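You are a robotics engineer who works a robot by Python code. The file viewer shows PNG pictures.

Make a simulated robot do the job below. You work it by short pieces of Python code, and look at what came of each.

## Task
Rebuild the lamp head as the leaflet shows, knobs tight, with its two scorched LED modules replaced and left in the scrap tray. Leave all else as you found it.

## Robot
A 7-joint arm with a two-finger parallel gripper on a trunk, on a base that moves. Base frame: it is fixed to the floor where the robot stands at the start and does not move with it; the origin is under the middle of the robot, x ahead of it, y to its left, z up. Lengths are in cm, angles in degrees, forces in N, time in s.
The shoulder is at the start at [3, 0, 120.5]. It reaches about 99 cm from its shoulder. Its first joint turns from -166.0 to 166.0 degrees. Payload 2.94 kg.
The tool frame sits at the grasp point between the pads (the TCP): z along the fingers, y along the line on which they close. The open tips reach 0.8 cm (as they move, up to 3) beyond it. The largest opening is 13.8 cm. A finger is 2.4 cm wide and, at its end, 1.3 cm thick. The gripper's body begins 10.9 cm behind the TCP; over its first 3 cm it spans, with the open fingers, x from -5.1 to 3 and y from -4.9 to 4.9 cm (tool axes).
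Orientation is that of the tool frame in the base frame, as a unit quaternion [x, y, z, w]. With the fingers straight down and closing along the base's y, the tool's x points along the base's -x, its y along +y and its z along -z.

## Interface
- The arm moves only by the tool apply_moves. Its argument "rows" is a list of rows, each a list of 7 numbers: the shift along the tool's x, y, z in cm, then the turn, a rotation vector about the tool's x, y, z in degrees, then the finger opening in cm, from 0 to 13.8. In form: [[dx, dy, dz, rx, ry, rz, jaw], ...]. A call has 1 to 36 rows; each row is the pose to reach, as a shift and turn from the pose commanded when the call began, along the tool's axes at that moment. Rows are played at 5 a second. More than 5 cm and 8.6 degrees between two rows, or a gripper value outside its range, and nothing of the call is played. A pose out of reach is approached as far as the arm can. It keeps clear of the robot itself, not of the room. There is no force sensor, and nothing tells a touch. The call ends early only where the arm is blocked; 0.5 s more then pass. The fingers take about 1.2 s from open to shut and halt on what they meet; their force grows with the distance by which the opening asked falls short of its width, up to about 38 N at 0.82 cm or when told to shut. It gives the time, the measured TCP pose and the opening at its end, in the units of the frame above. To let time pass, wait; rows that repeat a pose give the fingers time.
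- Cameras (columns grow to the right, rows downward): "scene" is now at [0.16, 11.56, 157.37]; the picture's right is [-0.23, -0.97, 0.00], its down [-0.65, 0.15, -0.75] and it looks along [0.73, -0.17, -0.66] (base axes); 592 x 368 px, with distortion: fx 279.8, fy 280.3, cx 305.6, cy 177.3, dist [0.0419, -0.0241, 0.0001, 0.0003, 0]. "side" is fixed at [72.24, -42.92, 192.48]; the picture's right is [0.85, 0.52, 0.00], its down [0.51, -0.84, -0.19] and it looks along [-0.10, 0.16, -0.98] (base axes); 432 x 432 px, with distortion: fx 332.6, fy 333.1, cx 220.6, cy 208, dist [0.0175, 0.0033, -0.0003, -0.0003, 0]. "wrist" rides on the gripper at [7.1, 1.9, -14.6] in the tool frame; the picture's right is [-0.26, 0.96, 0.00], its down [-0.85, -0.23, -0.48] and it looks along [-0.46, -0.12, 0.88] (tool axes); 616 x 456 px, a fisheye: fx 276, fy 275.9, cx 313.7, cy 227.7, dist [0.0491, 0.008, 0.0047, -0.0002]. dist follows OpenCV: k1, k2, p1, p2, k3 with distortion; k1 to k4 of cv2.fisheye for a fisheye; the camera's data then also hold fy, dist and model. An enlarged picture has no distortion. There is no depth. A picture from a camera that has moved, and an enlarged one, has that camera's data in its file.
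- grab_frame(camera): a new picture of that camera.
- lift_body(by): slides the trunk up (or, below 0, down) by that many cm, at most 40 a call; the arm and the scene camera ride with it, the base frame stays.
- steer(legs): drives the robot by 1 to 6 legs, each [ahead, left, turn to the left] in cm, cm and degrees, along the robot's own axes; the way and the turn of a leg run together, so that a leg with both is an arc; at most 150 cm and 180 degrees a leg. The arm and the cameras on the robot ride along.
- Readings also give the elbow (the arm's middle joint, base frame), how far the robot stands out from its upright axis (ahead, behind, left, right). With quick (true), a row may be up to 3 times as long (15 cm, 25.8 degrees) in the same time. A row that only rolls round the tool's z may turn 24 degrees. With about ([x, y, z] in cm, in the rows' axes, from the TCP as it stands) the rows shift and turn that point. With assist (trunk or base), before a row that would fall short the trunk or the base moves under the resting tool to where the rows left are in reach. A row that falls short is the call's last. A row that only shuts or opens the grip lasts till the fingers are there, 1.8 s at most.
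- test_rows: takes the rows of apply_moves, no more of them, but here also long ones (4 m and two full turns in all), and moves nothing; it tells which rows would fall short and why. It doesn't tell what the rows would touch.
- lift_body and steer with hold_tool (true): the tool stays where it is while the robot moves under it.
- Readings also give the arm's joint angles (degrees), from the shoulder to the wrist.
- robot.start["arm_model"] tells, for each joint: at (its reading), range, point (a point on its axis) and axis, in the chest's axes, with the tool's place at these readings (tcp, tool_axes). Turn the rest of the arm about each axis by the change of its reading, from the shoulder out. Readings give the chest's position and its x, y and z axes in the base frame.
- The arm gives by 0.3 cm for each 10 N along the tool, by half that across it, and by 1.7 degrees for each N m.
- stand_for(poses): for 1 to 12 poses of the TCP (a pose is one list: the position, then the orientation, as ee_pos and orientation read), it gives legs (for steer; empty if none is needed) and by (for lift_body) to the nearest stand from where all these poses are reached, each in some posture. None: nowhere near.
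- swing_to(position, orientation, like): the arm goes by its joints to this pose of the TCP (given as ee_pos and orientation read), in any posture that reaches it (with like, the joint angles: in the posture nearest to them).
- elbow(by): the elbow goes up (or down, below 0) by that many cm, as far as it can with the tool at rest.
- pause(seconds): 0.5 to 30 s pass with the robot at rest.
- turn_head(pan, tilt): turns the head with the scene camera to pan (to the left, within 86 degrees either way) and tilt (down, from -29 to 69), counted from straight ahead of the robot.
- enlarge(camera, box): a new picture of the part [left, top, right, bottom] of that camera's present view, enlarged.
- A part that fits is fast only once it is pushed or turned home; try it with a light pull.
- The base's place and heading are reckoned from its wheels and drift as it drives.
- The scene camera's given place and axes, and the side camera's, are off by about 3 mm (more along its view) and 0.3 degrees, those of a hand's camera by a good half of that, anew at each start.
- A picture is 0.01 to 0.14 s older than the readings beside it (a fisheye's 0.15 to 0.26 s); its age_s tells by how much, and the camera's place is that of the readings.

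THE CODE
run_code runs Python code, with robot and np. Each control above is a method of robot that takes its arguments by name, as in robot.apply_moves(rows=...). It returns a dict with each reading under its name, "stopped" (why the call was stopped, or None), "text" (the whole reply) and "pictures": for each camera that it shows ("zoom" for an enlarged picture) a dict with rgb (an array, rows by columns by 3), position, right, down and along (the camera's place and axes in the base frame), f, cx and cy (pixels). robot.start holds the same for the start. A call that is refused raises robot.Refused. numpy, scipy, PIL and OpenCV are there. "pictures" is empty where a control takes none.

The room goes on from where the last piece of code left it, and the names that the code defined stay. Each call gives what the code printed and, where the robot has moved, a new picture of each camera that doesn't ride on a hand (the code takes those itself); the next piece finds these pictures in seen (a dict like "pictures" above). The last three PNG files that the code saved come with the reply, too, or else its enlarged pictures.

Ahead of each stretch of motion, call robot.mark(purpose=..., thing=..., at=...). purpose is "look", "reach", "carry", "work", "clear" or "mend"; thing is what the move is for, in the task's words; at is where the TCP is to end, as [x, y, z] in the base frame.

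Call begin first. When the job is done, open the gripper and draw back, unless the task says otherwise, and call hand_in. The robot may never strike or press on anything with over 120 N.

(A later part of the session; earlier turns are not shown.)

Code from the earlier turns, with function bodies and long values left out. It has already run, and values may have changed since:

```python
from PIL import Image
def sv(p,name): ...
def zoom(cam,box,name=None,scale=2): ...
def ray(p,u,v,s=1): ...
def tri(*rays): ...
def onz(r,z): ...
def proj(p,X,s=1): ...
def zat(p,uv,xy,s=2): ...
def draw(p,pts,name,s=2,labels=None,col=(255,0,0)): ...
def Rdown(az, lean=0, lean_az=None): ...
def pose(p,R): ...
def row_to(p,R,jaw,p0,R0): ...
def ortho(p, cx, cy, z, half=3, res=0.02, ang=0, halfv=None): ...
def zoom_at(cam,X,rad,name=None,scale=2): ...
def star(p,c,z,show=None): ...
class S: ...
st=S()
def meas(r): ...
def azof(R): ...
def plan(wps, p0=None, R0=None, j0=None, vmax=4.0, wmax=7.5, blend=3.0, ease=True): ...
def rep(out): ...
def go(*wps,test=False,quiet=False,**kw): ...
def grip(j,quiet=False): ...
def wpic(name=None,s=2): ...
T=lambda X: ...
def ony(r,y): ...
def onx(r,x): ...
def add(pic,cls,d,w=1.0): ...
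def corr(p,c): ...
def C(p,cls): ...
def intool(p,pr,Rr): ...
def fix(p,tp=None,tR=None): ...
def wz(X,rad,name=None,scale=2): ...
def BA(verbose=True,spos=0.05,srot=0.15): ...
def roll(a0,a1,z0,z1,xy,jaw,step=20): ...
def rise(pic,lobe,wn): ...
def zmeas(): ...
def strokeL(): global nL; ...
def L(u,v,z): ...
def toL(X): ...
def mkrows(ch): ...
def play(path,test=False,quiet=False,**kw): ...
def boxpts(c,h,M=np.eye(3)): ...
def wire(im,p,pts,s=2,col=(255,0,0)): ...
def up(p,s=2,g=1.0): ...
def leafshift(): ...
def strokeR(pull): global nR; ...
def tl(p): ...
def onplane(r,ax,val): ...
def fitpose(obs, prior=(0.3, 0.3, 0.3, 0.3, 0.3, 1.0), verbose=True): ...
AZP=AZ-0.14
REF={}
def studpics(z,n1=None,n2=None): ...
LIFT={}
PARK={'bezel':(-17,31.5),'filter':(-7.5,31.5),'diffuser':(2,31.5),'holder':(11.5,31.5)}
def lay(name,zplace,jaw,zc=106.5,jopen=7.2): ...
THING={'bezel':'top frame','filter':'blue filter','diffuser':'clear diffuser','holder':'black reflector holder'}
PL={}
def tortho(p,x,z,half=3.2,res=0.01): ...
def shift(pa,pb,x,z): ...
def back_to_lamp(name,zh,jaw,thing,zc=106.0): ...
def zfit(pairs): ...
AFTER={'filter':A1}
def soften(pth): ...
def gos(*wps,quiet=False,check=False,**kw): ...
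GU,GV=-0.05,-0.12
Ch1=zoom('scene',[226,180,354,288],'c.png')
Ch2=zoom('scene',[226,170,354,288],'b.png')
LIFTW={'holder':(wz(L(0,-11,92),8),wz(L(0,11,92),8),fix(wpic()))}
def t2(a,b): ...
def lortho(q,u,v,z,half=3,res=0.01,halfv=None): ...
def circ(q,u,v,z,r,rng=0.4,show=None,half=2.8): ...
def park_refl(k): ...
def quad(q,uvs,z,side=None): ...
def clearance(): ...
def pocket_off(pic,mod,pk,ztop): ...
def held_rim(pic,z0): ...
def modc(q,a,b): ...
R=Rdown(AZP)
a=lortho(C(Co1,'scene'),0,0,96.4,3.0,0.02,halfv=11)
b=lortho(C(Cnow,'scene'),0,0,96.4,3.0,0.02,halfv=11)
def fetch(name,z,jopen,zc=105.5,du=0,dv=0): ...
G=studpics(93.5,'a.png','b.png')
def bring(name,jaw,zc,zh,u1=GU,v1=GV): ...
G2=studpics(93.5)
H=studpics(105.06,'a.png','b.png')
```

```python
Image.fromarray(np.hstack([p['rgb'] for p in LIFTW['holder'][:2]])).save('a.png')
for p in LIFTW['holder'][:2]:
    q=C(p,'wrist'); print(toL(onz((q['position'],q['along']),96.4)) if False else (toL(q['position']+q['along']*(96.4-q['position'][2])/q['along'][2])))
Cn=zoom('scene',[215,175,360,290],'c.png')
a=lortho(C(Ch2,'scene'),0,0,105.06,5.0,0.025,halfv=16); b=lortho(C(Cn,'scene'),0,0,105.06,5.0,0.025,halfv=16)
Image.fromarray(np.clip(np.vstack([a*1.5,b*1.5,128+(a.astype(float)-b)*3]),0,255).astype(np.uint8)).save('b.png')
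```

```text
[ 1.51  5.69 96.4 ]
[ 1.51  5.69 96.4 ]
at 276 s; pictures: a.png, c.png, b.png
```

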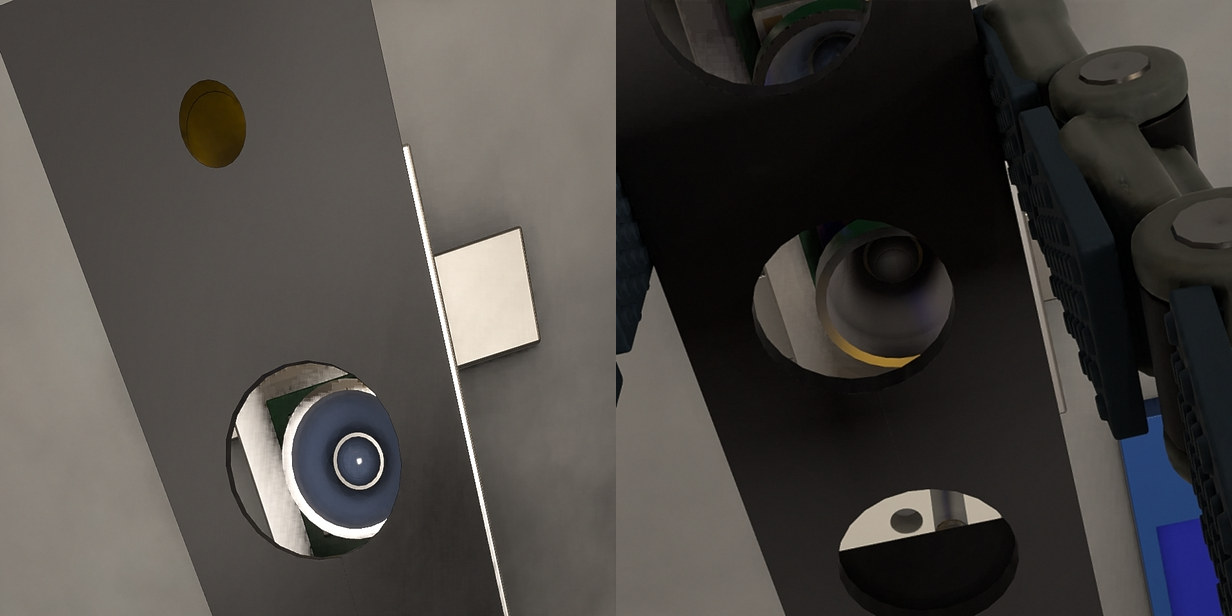

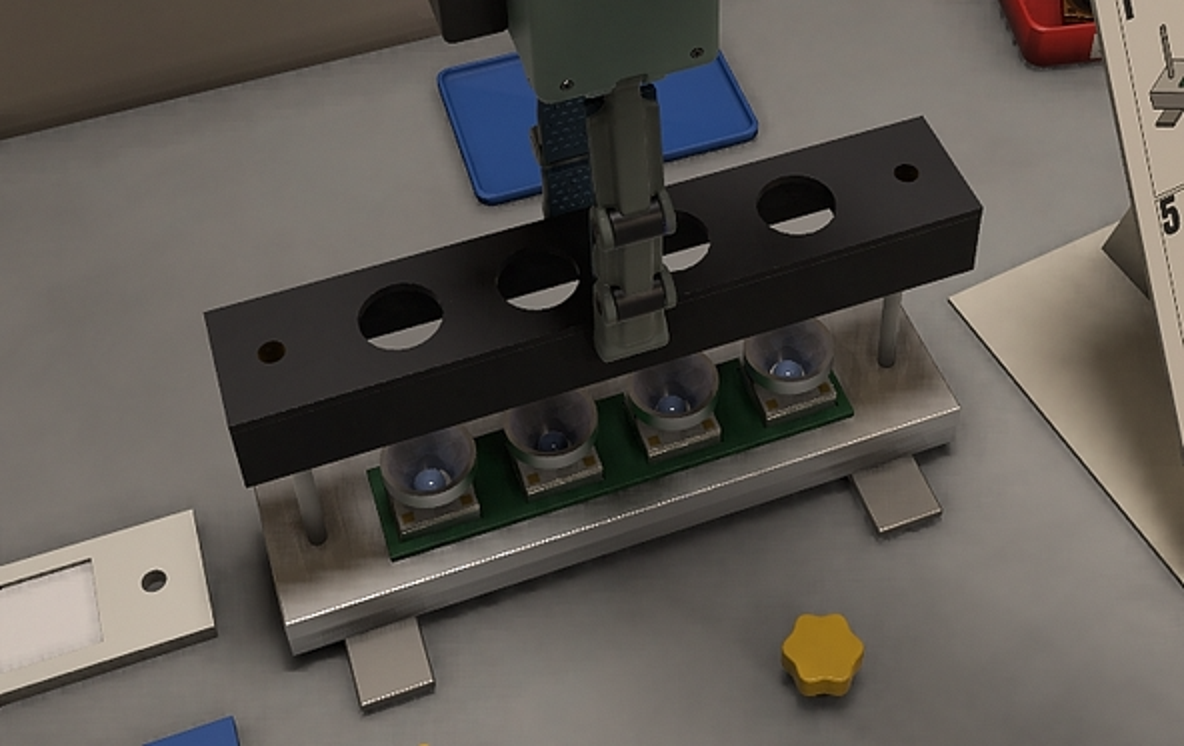

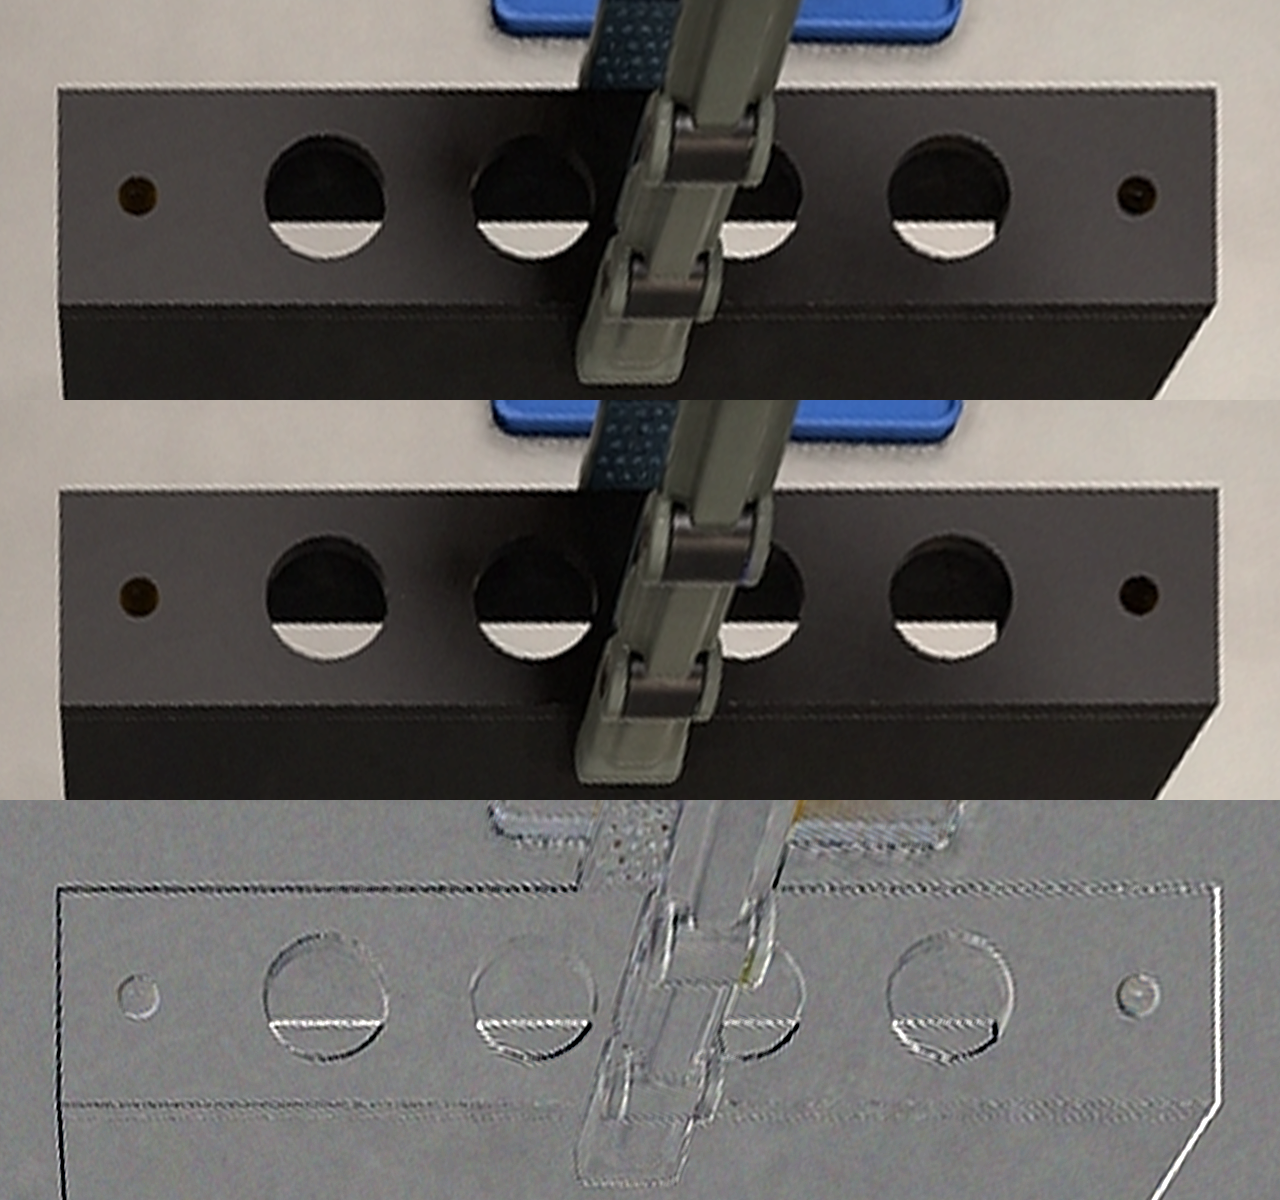

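```python
u,v=-0.04,-0.08
robot.mark(purpose='carry',thing=THING['holder'],at=list(L(u,v,98.88)))
play([(L(u,v,z),R,4.5) for z in (106.9,106.65,106.4,106.15,105.9,105.7,105.67)])
H2=studpics(105.67-2.0)
print(zmeas()-st.p[2], shift(H[0],H2[0],12.5,2.0),shift(H[1],H2[1],-12.5,2.0))
zoom('scene',[215,175,360,290],'c.png')
```

```text
t 277.2 tcp [ 68.47  -5.62 105.54] err [-0.1   0.1  -0.13] az 277.2 roterr [ 0.09 -0.08 -0.19] w 5.39 q [46.5, 34.3, 67.5, 114.9, -38.4, 57.0, -57.0] chest [23.54, -10.38, 120.56]
-0.15500000000000114 [0.   0.   0.98] [0.   0.   0.99]
at 277 s; pictures: scene, side, c.png
```

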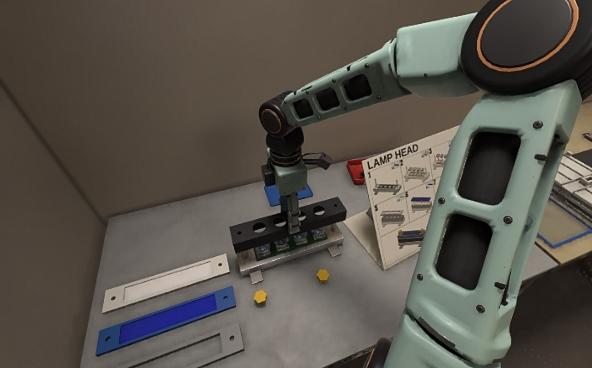

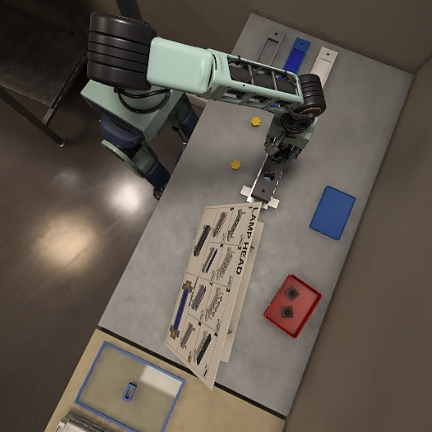

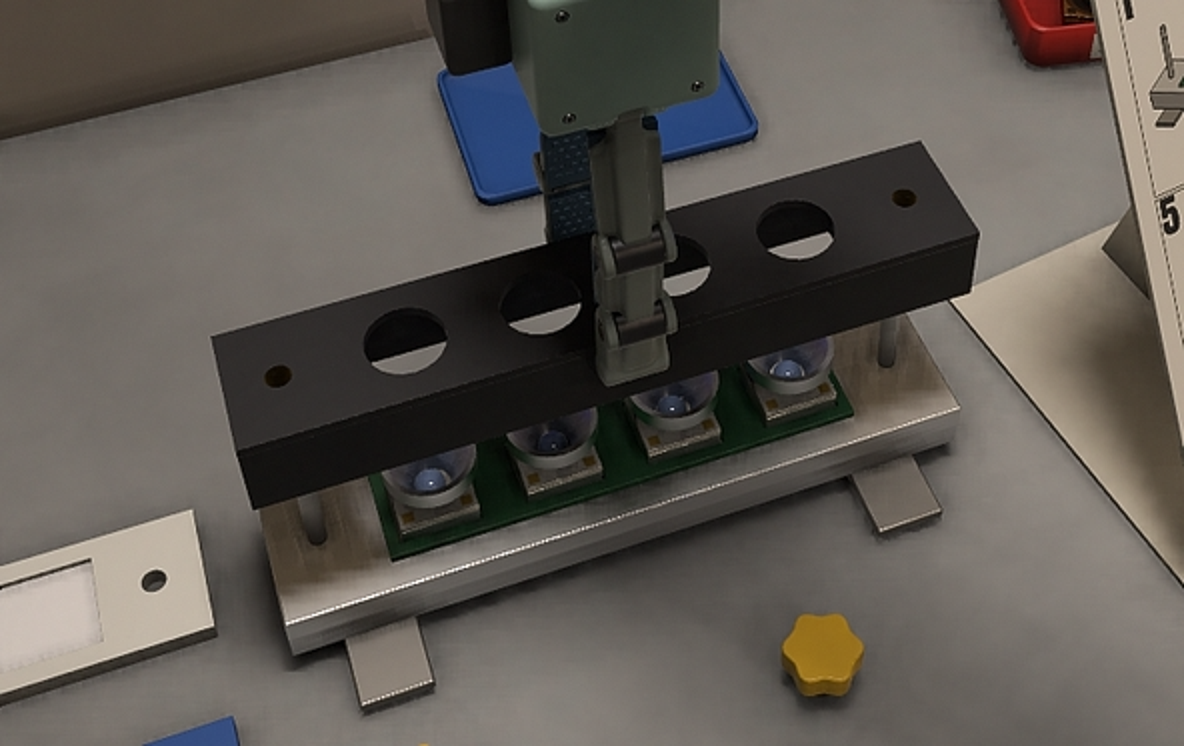

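```python
play([(L(u,v,z),R,4.5) for z in (105.2,104.5,103.9,103.45,103.1,102.75,102.4)])
lag=zmeas()-st.p[2]; print(lag)
assert lag<0.05
play([(L(u,v,z),R,4.5) for z in (101.9,101.2,100.5,99.9,99.45,99.15,98.98,98.92,98.9)])
H3=studpics(96.9,'a.png','b.png')
print(zmeas()-st.p[2], shift(H[0],H3[0],12.5,2.0),shift(H[1],H3[1],-12.5,2.0))
Cn=zoom('scene',[226,180,354,288],'c.png')
```

```text
t 278.9 tcp [ 68.54  -5.54 102.32] err [-0.03  0.18 -0.08] az 277.2 roterr [ 0.09 -0.08 -0.19] w 5.39 q [43.2, 36.8, 63.2, 116.5, -42.0, 53.2, -54.3] chest [23.55, -10.37, 120.56]
-0.15000000000000568
t 280.8 tcp [68.62 -5.52 98.94] err [0.05 0.2  0.04] az 277.2 roterr [ 0.09 -0.08 -0.19] w 5.39 q [40.5, 40.2, 59.5, 117.6, -46.8, 49.8, -50.9] chest [23.54, -10.38, 120.51]
0.0049999999999954525 [-0.01  0.01  0.4 ] [ 0.01 -0.02  0.48]
at 281 s; pictures: scene, side, a.png, b.png, c.png
```

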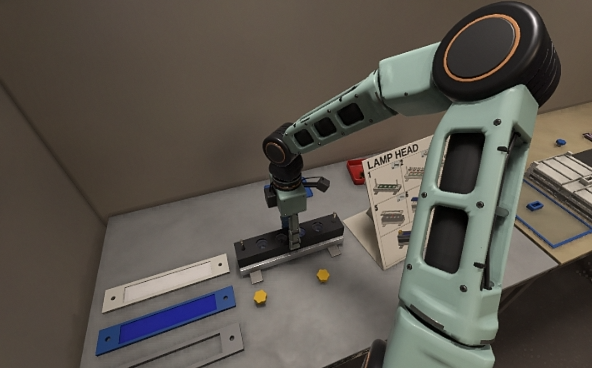

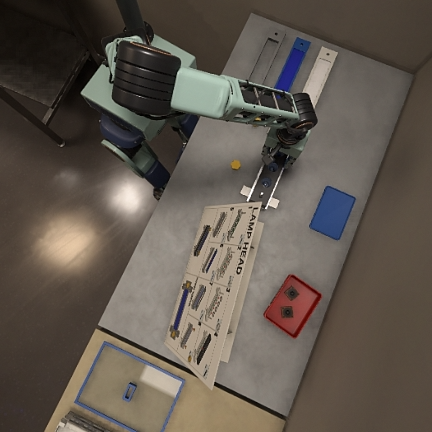

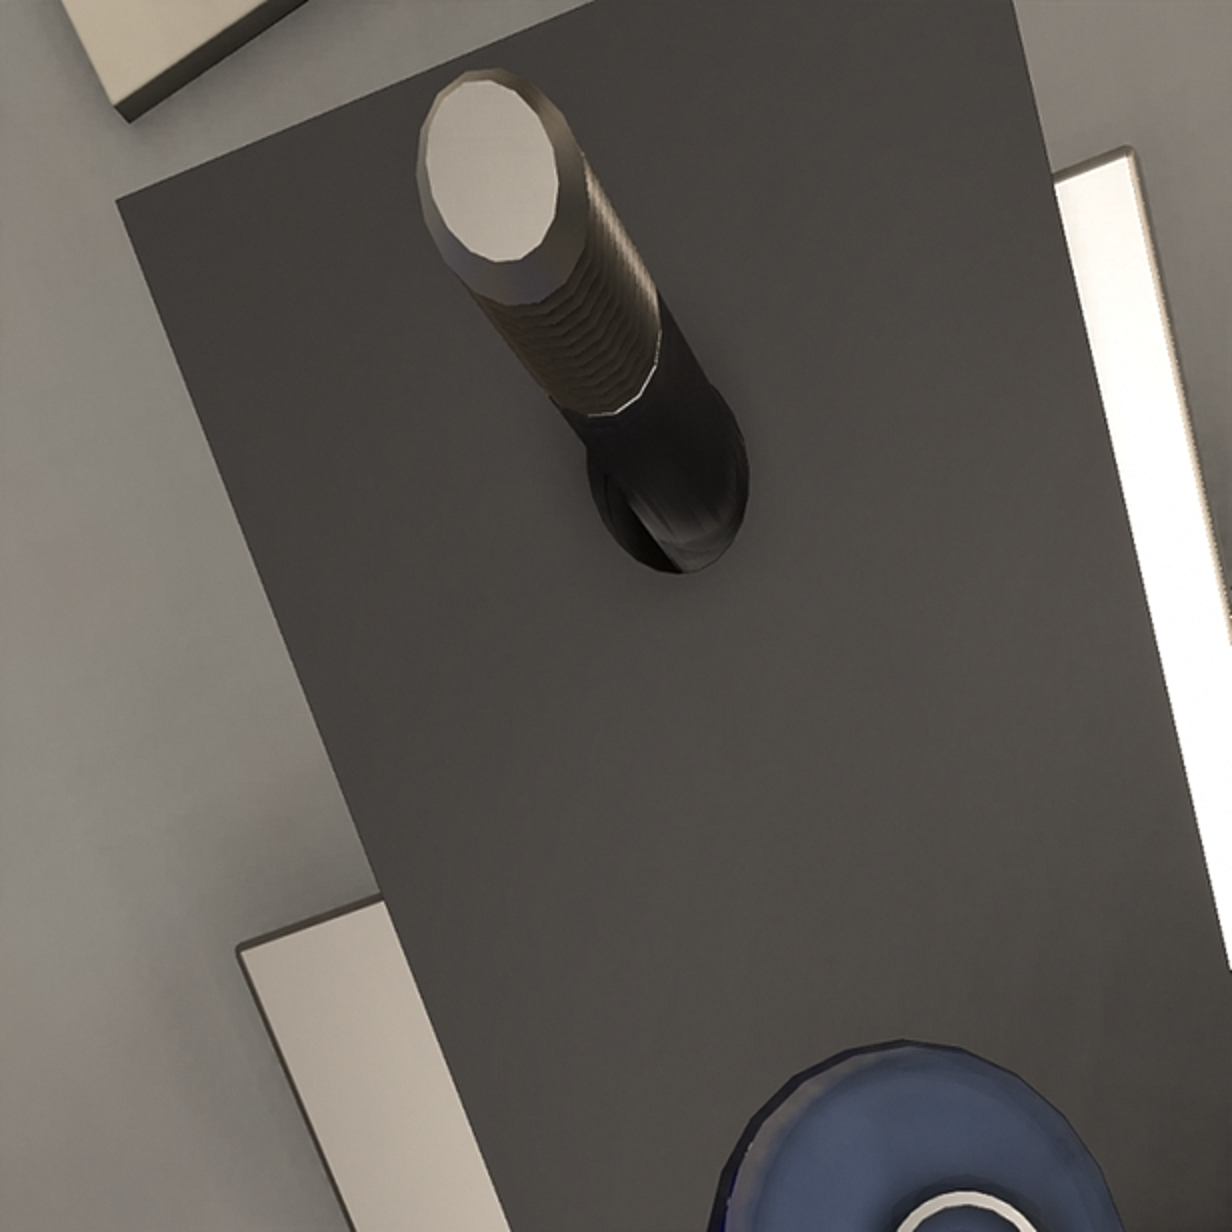

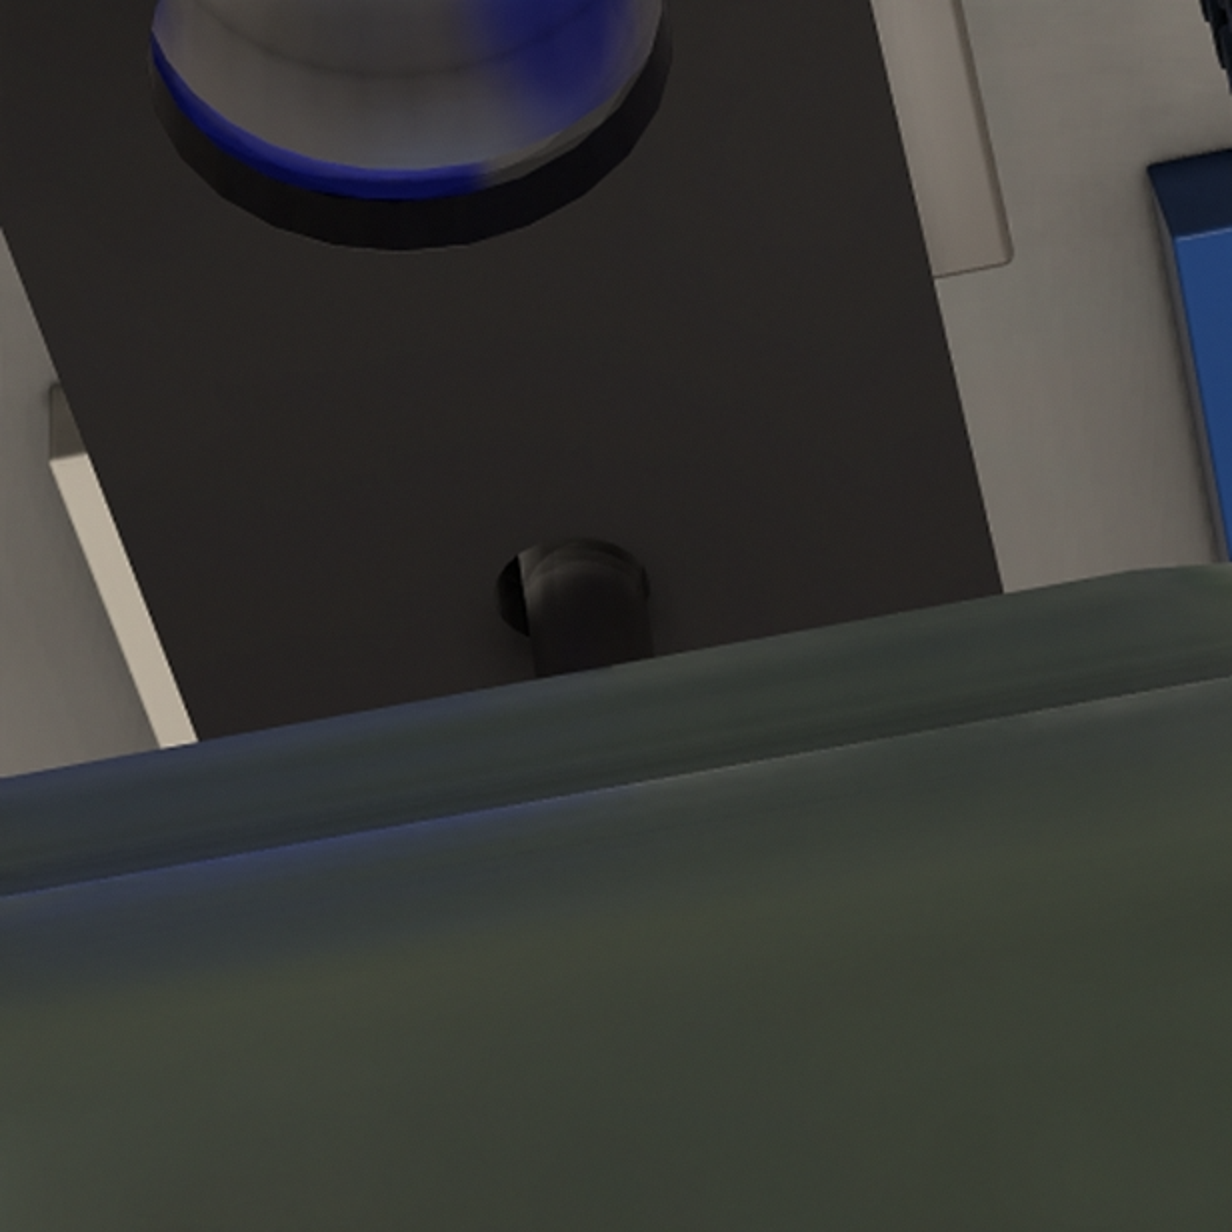

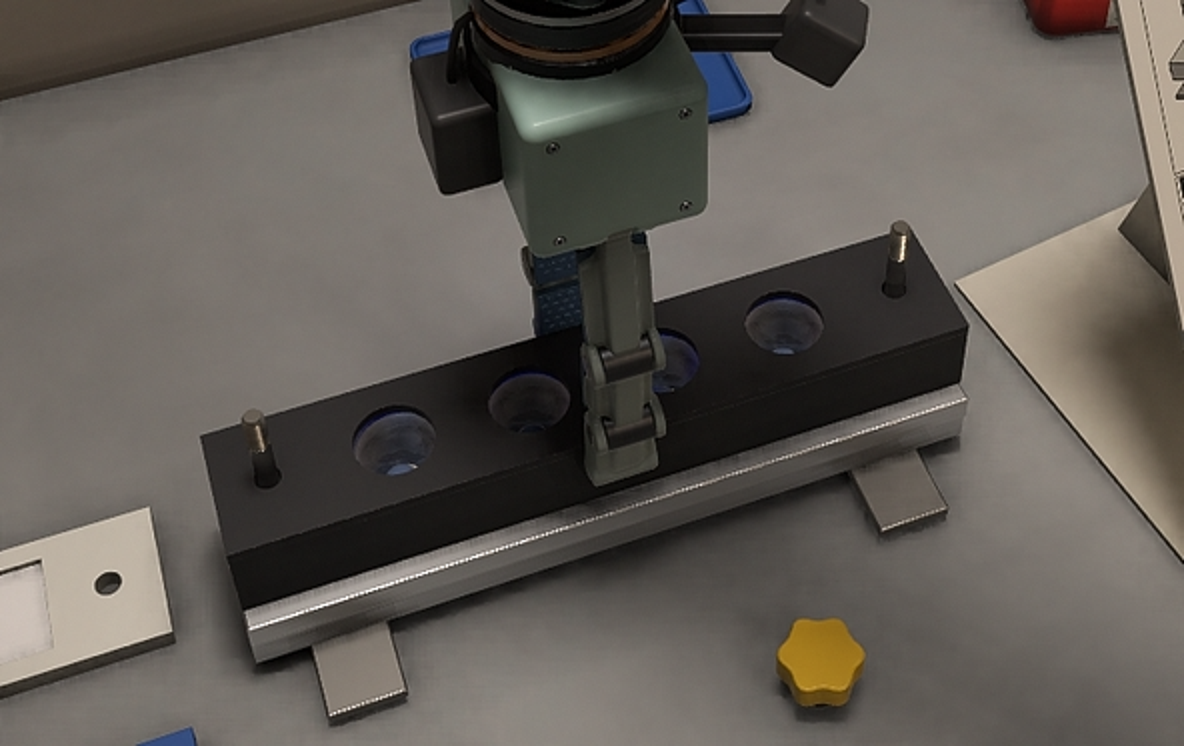

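```python
robot.mark(purpose='clear',thing=THING['holder'],at=list(L(u,v,105.5)))
grip(7.0,quiet=True)
H4=studpics(96.9)
print(shift(REF['holder'][0],H4[0],12.5,2.0),shift(REF['holder'][1],H4[1],-12.5,2.0))
Cn=zoom('scene',[226,180,354,288])
a=lortho(C(Ch1,'scene'),0,0,96.9,5.0,0.025,halfv=16); b=lortho(C(Cn,'scene'),0,0,96.9,5.0,0.025,halfv=16)
Image.fromarray(np.clip(np.vstack([a*1.5,b*1.5,128+(a.astype(float)-b)*3]),0,255).astype(np.uint8)).save('c.png')
fetch('diffuser',92.92,7.2)
G=studpics(90.7,'a.png','b.png')
print(shift(REF['diffuser'][0],G[0],12.5,2.3),shift(REF['diffuser'][1],G[1],-12.5,2.3))
```

```text
[-0.01  0.03  0.89] [0.   0.17 0.74]
every row is in reach
t 285.1 tcp [66.25 26.12 92.91] err [-0.19  0.27 -0.01] az 277.9 roterr [ 0.17 -0.15  0.46] w 7.11 q [-9.7, 56.9, 49.3, 92.5, -50.7, 55.0, -20.7] chest [23.53, -10.38, 120.52]
[0.15 0.02 0.49] [ 0.3  -0.05  0.7 ]
at 285 s; pictures: scene, side, c.png, a.png, b.png
```

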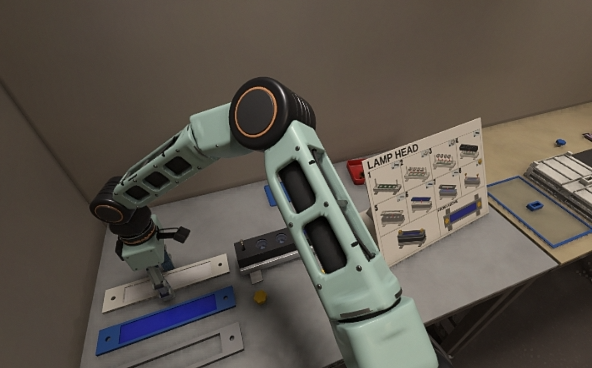

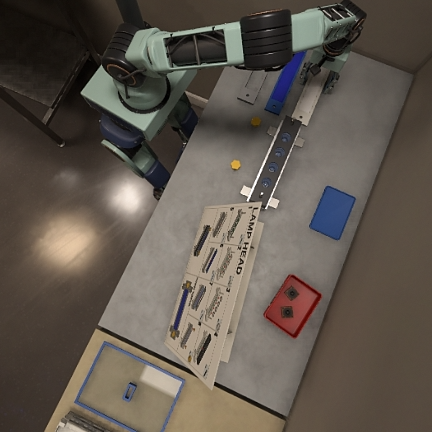

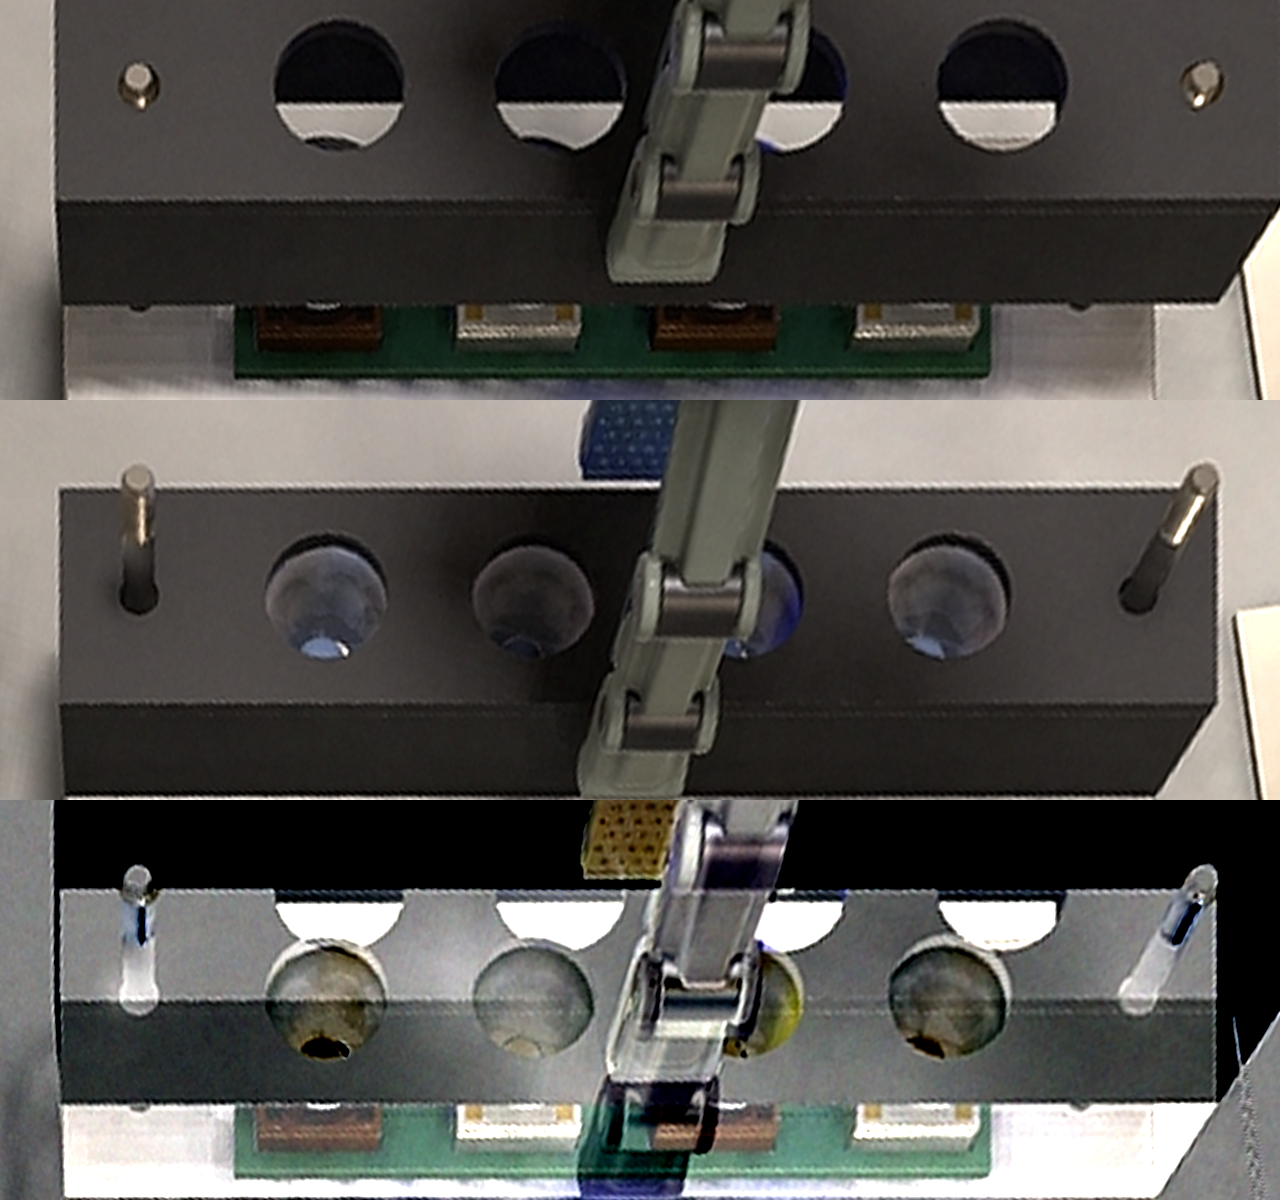

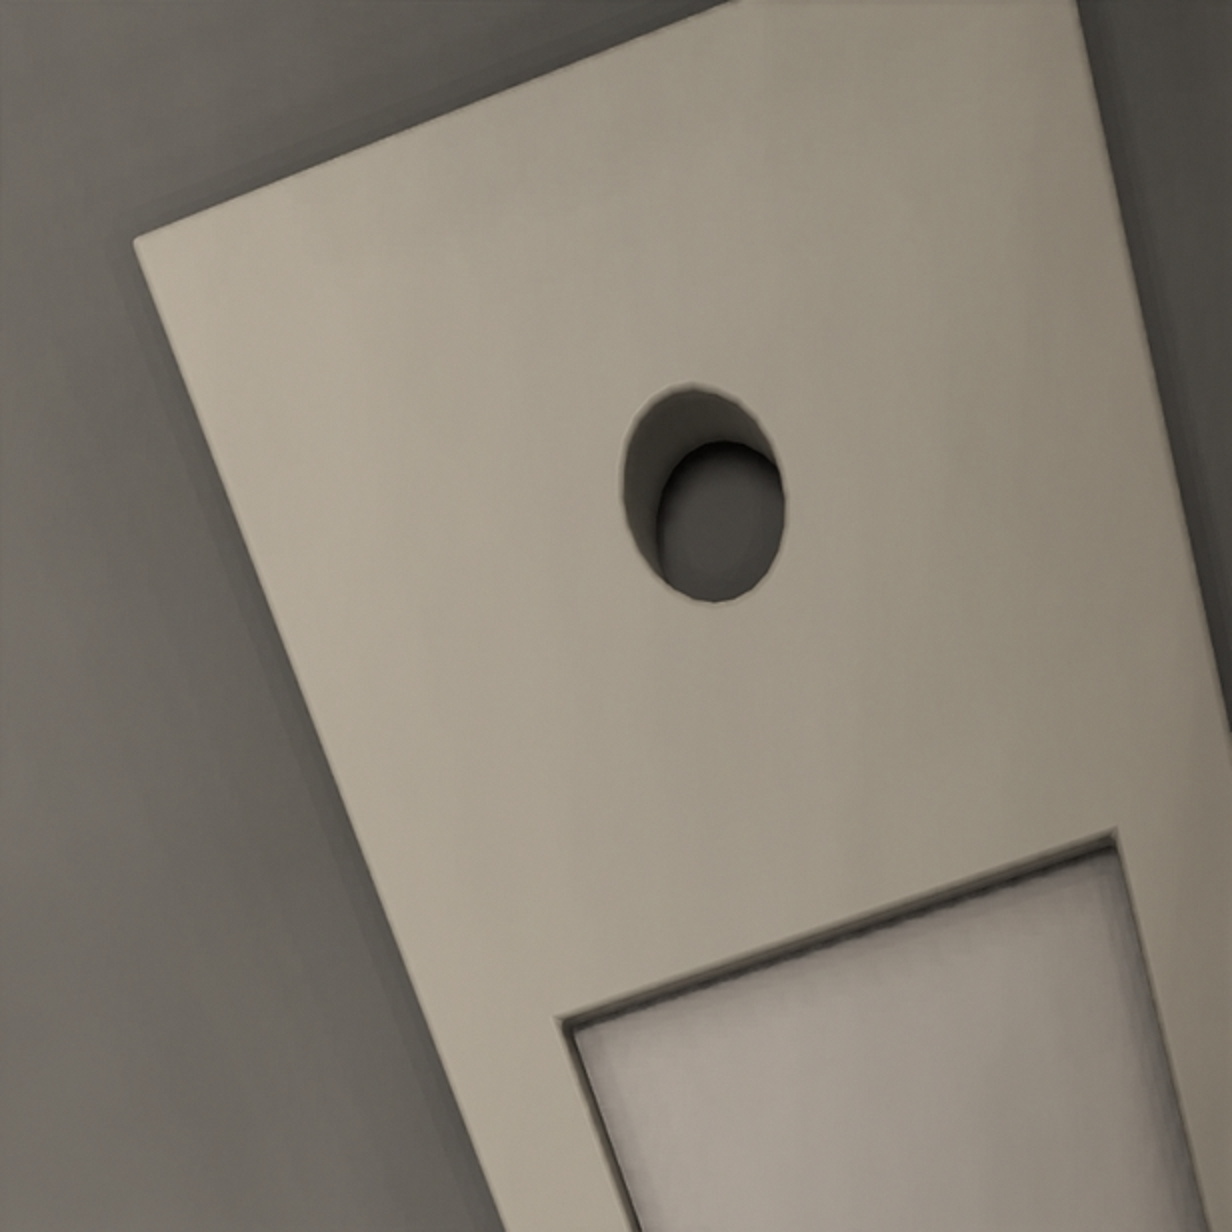

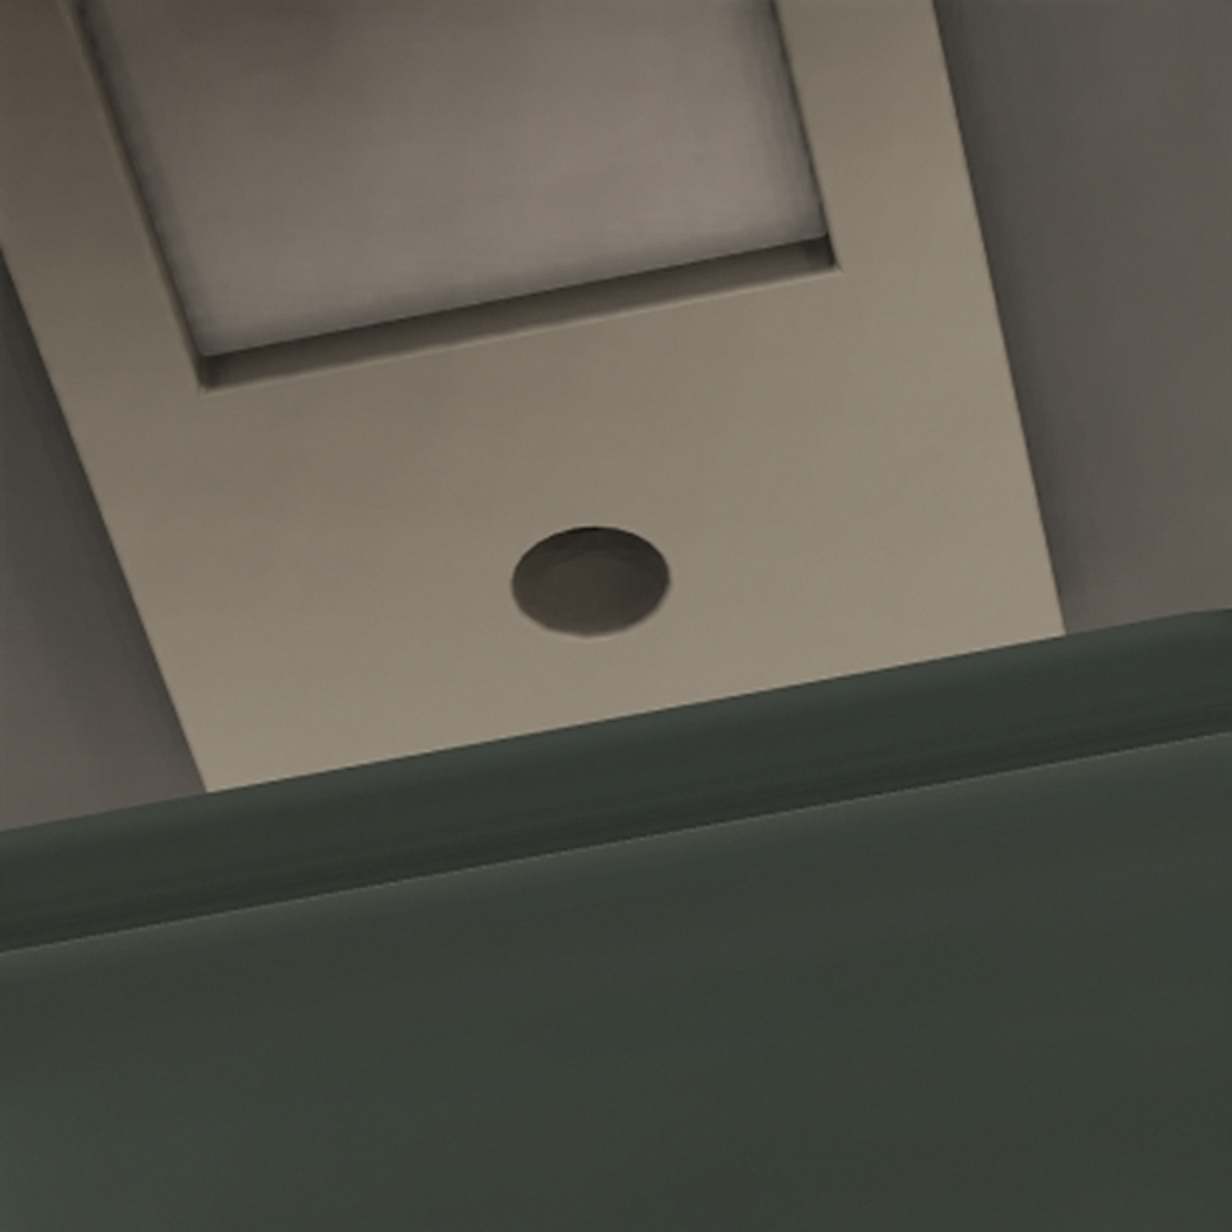

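```python
def holes(P,dz,r=0.52,show=False):
    t=toL(P[0]['tool'][0]); z=t[2]-dz; out=[]
    for k,(p,s) in enumerate(zip(P,(-12.5,12.5))):
        q=C(p,'wrist'); c=circ(q,t[0],t[1]+s,z,r,0.45,half=1.5,show=('h%d.png'%k if show else None)); out.append(c)
    cam=toL(C(P[0],'wrist')['position']); d=np.linalg.norm(out[0][:2]-out[1][:2]); k=25.0/d
    zz=cam[2]-(cam[2]-z)*k; pts=[cam[:2]+(c[:2]-cam[:2])*k for c in out]
    mid=(pts[0]+pts[1])/2; yaw=-np.degrees(np.arctan2(pts[1][0]-pts[0][0],pts[1][1]-pts[0][1]))
    return dict(mid=np.round(mid-t[:2],3),dz=round(t[2]-zz,3),yaw=round(yaw,2),r=[round(c[2]*k,3) for c in out])
for nm,P in (('PL',PL['diffuser']),('AFTER',AFTER['diffuser']),('now',G)):
    print(nm,holes(P,2.32))
for nm,P in (('PL',PL['holder']),('H',H)):
    print(nm,holes(P,2.0))
```

```text
PL {'mid': array([0.01, 0.11]), 'dz': np.float64(2.317), 'yaw': np.float64(-0.28), 'r': [np.float64(0.52), np.float64(0.498)]}
AFTER {'mid': array([0.01, 0.1 ]), 'dz': np.float64(2.425), 'yaw': np.float64(-0.26), 'r': [np.float64(0.51), np.float64(0.51)]}
now {'mid': array([ 0.04, -0.07]), 'dz': np.float64(2.442), 'yaw': np.float64(-0.4), 'r': [np.float64(0.51), np.float64(0.501)]}
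PL {'mid': array([ 0.01, -0.04]), 'dz': np.float64(1.979), 'yaw': np.float64(-0.35), 'r': [np.float64(0.509), np.float64(0.494)]}
H {'mid': array([ 0.01, -0.08]), 'dz': np.float64(1.992), 'yaw': np.float64(0.09), 'r': [np.float64(0.498), np.float64(0.483)]}
at 285 s; pictures: none, as the robot has not moved
```

```python
c=toL(st.p)
play([(L(c[0],c[1],92.82),R,6.6),(L(c[0],c[1],92.82),R,5.0)])
G2=studpics(90.5); hd=holes(G2,2.33); print(hd)
assert st.last['text'] and abs(hd['dz']-2.33)<0.15
bring('diffuser',5.0,106.5,104.7,GU-0.02,GV+0.11-hd['mid'][1]-0.03)
H=studpics(104.7-2.33,'a.png','b.png'); print(toL(st.p),holes(H,2.33))
print(holes(LIFT['diffuser'],2.33))
Image.fromarray(np.hstack([p['rgb'] for p in LIFT['diffuser']])).save('c.png')
```

```text
t 286.1 tcp [66.46 25.98 92.96] err [0.02 0.13 0.14] az 277.7 roterr [0.16 0.01 0.29] w 5.8 q [-9.7, 57.0, 49.3, 92.3, -50.5, 55.2, -20.9] chest [23.51, -10.39, 120.52]
{'mid': array([-0.  , -0.03]), 'dz': np.float64(2.383), 'yaw': np.float64(-0.38), 'r': [np.float64(0.522), np.float64(0.499)]}
every row is in reach
t 290.3 tcp [ 68.77  -5.53 104.54] err [ 0.24  0.13 -0.16] az 277.9 roterr [0.16 0.01 0.46] w 5.8 q [45.5, 35.4, 66.5, 115.0, -39.4, 56.3, -56.7] chest [23.53, -10.38, 120.48]
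[ -0.07  -0.01 104.7 ] {'mid': array([ 0.02, -0.04]), 'dz': np.float64(2.383), 'yaw': np.float64(-0.37), 'r': [np.float64(0.506), np.float64(0.508)]}
{'mid': array([0.01, 0.1 ]), 'dz': np.float64(2.307), 'yaw': np.float64(-0.3), 'r': [np.float64(0.502), np.float64(0.499)]}
at 290 s; pictures: scene, side, a.png, b.png, c.png
```

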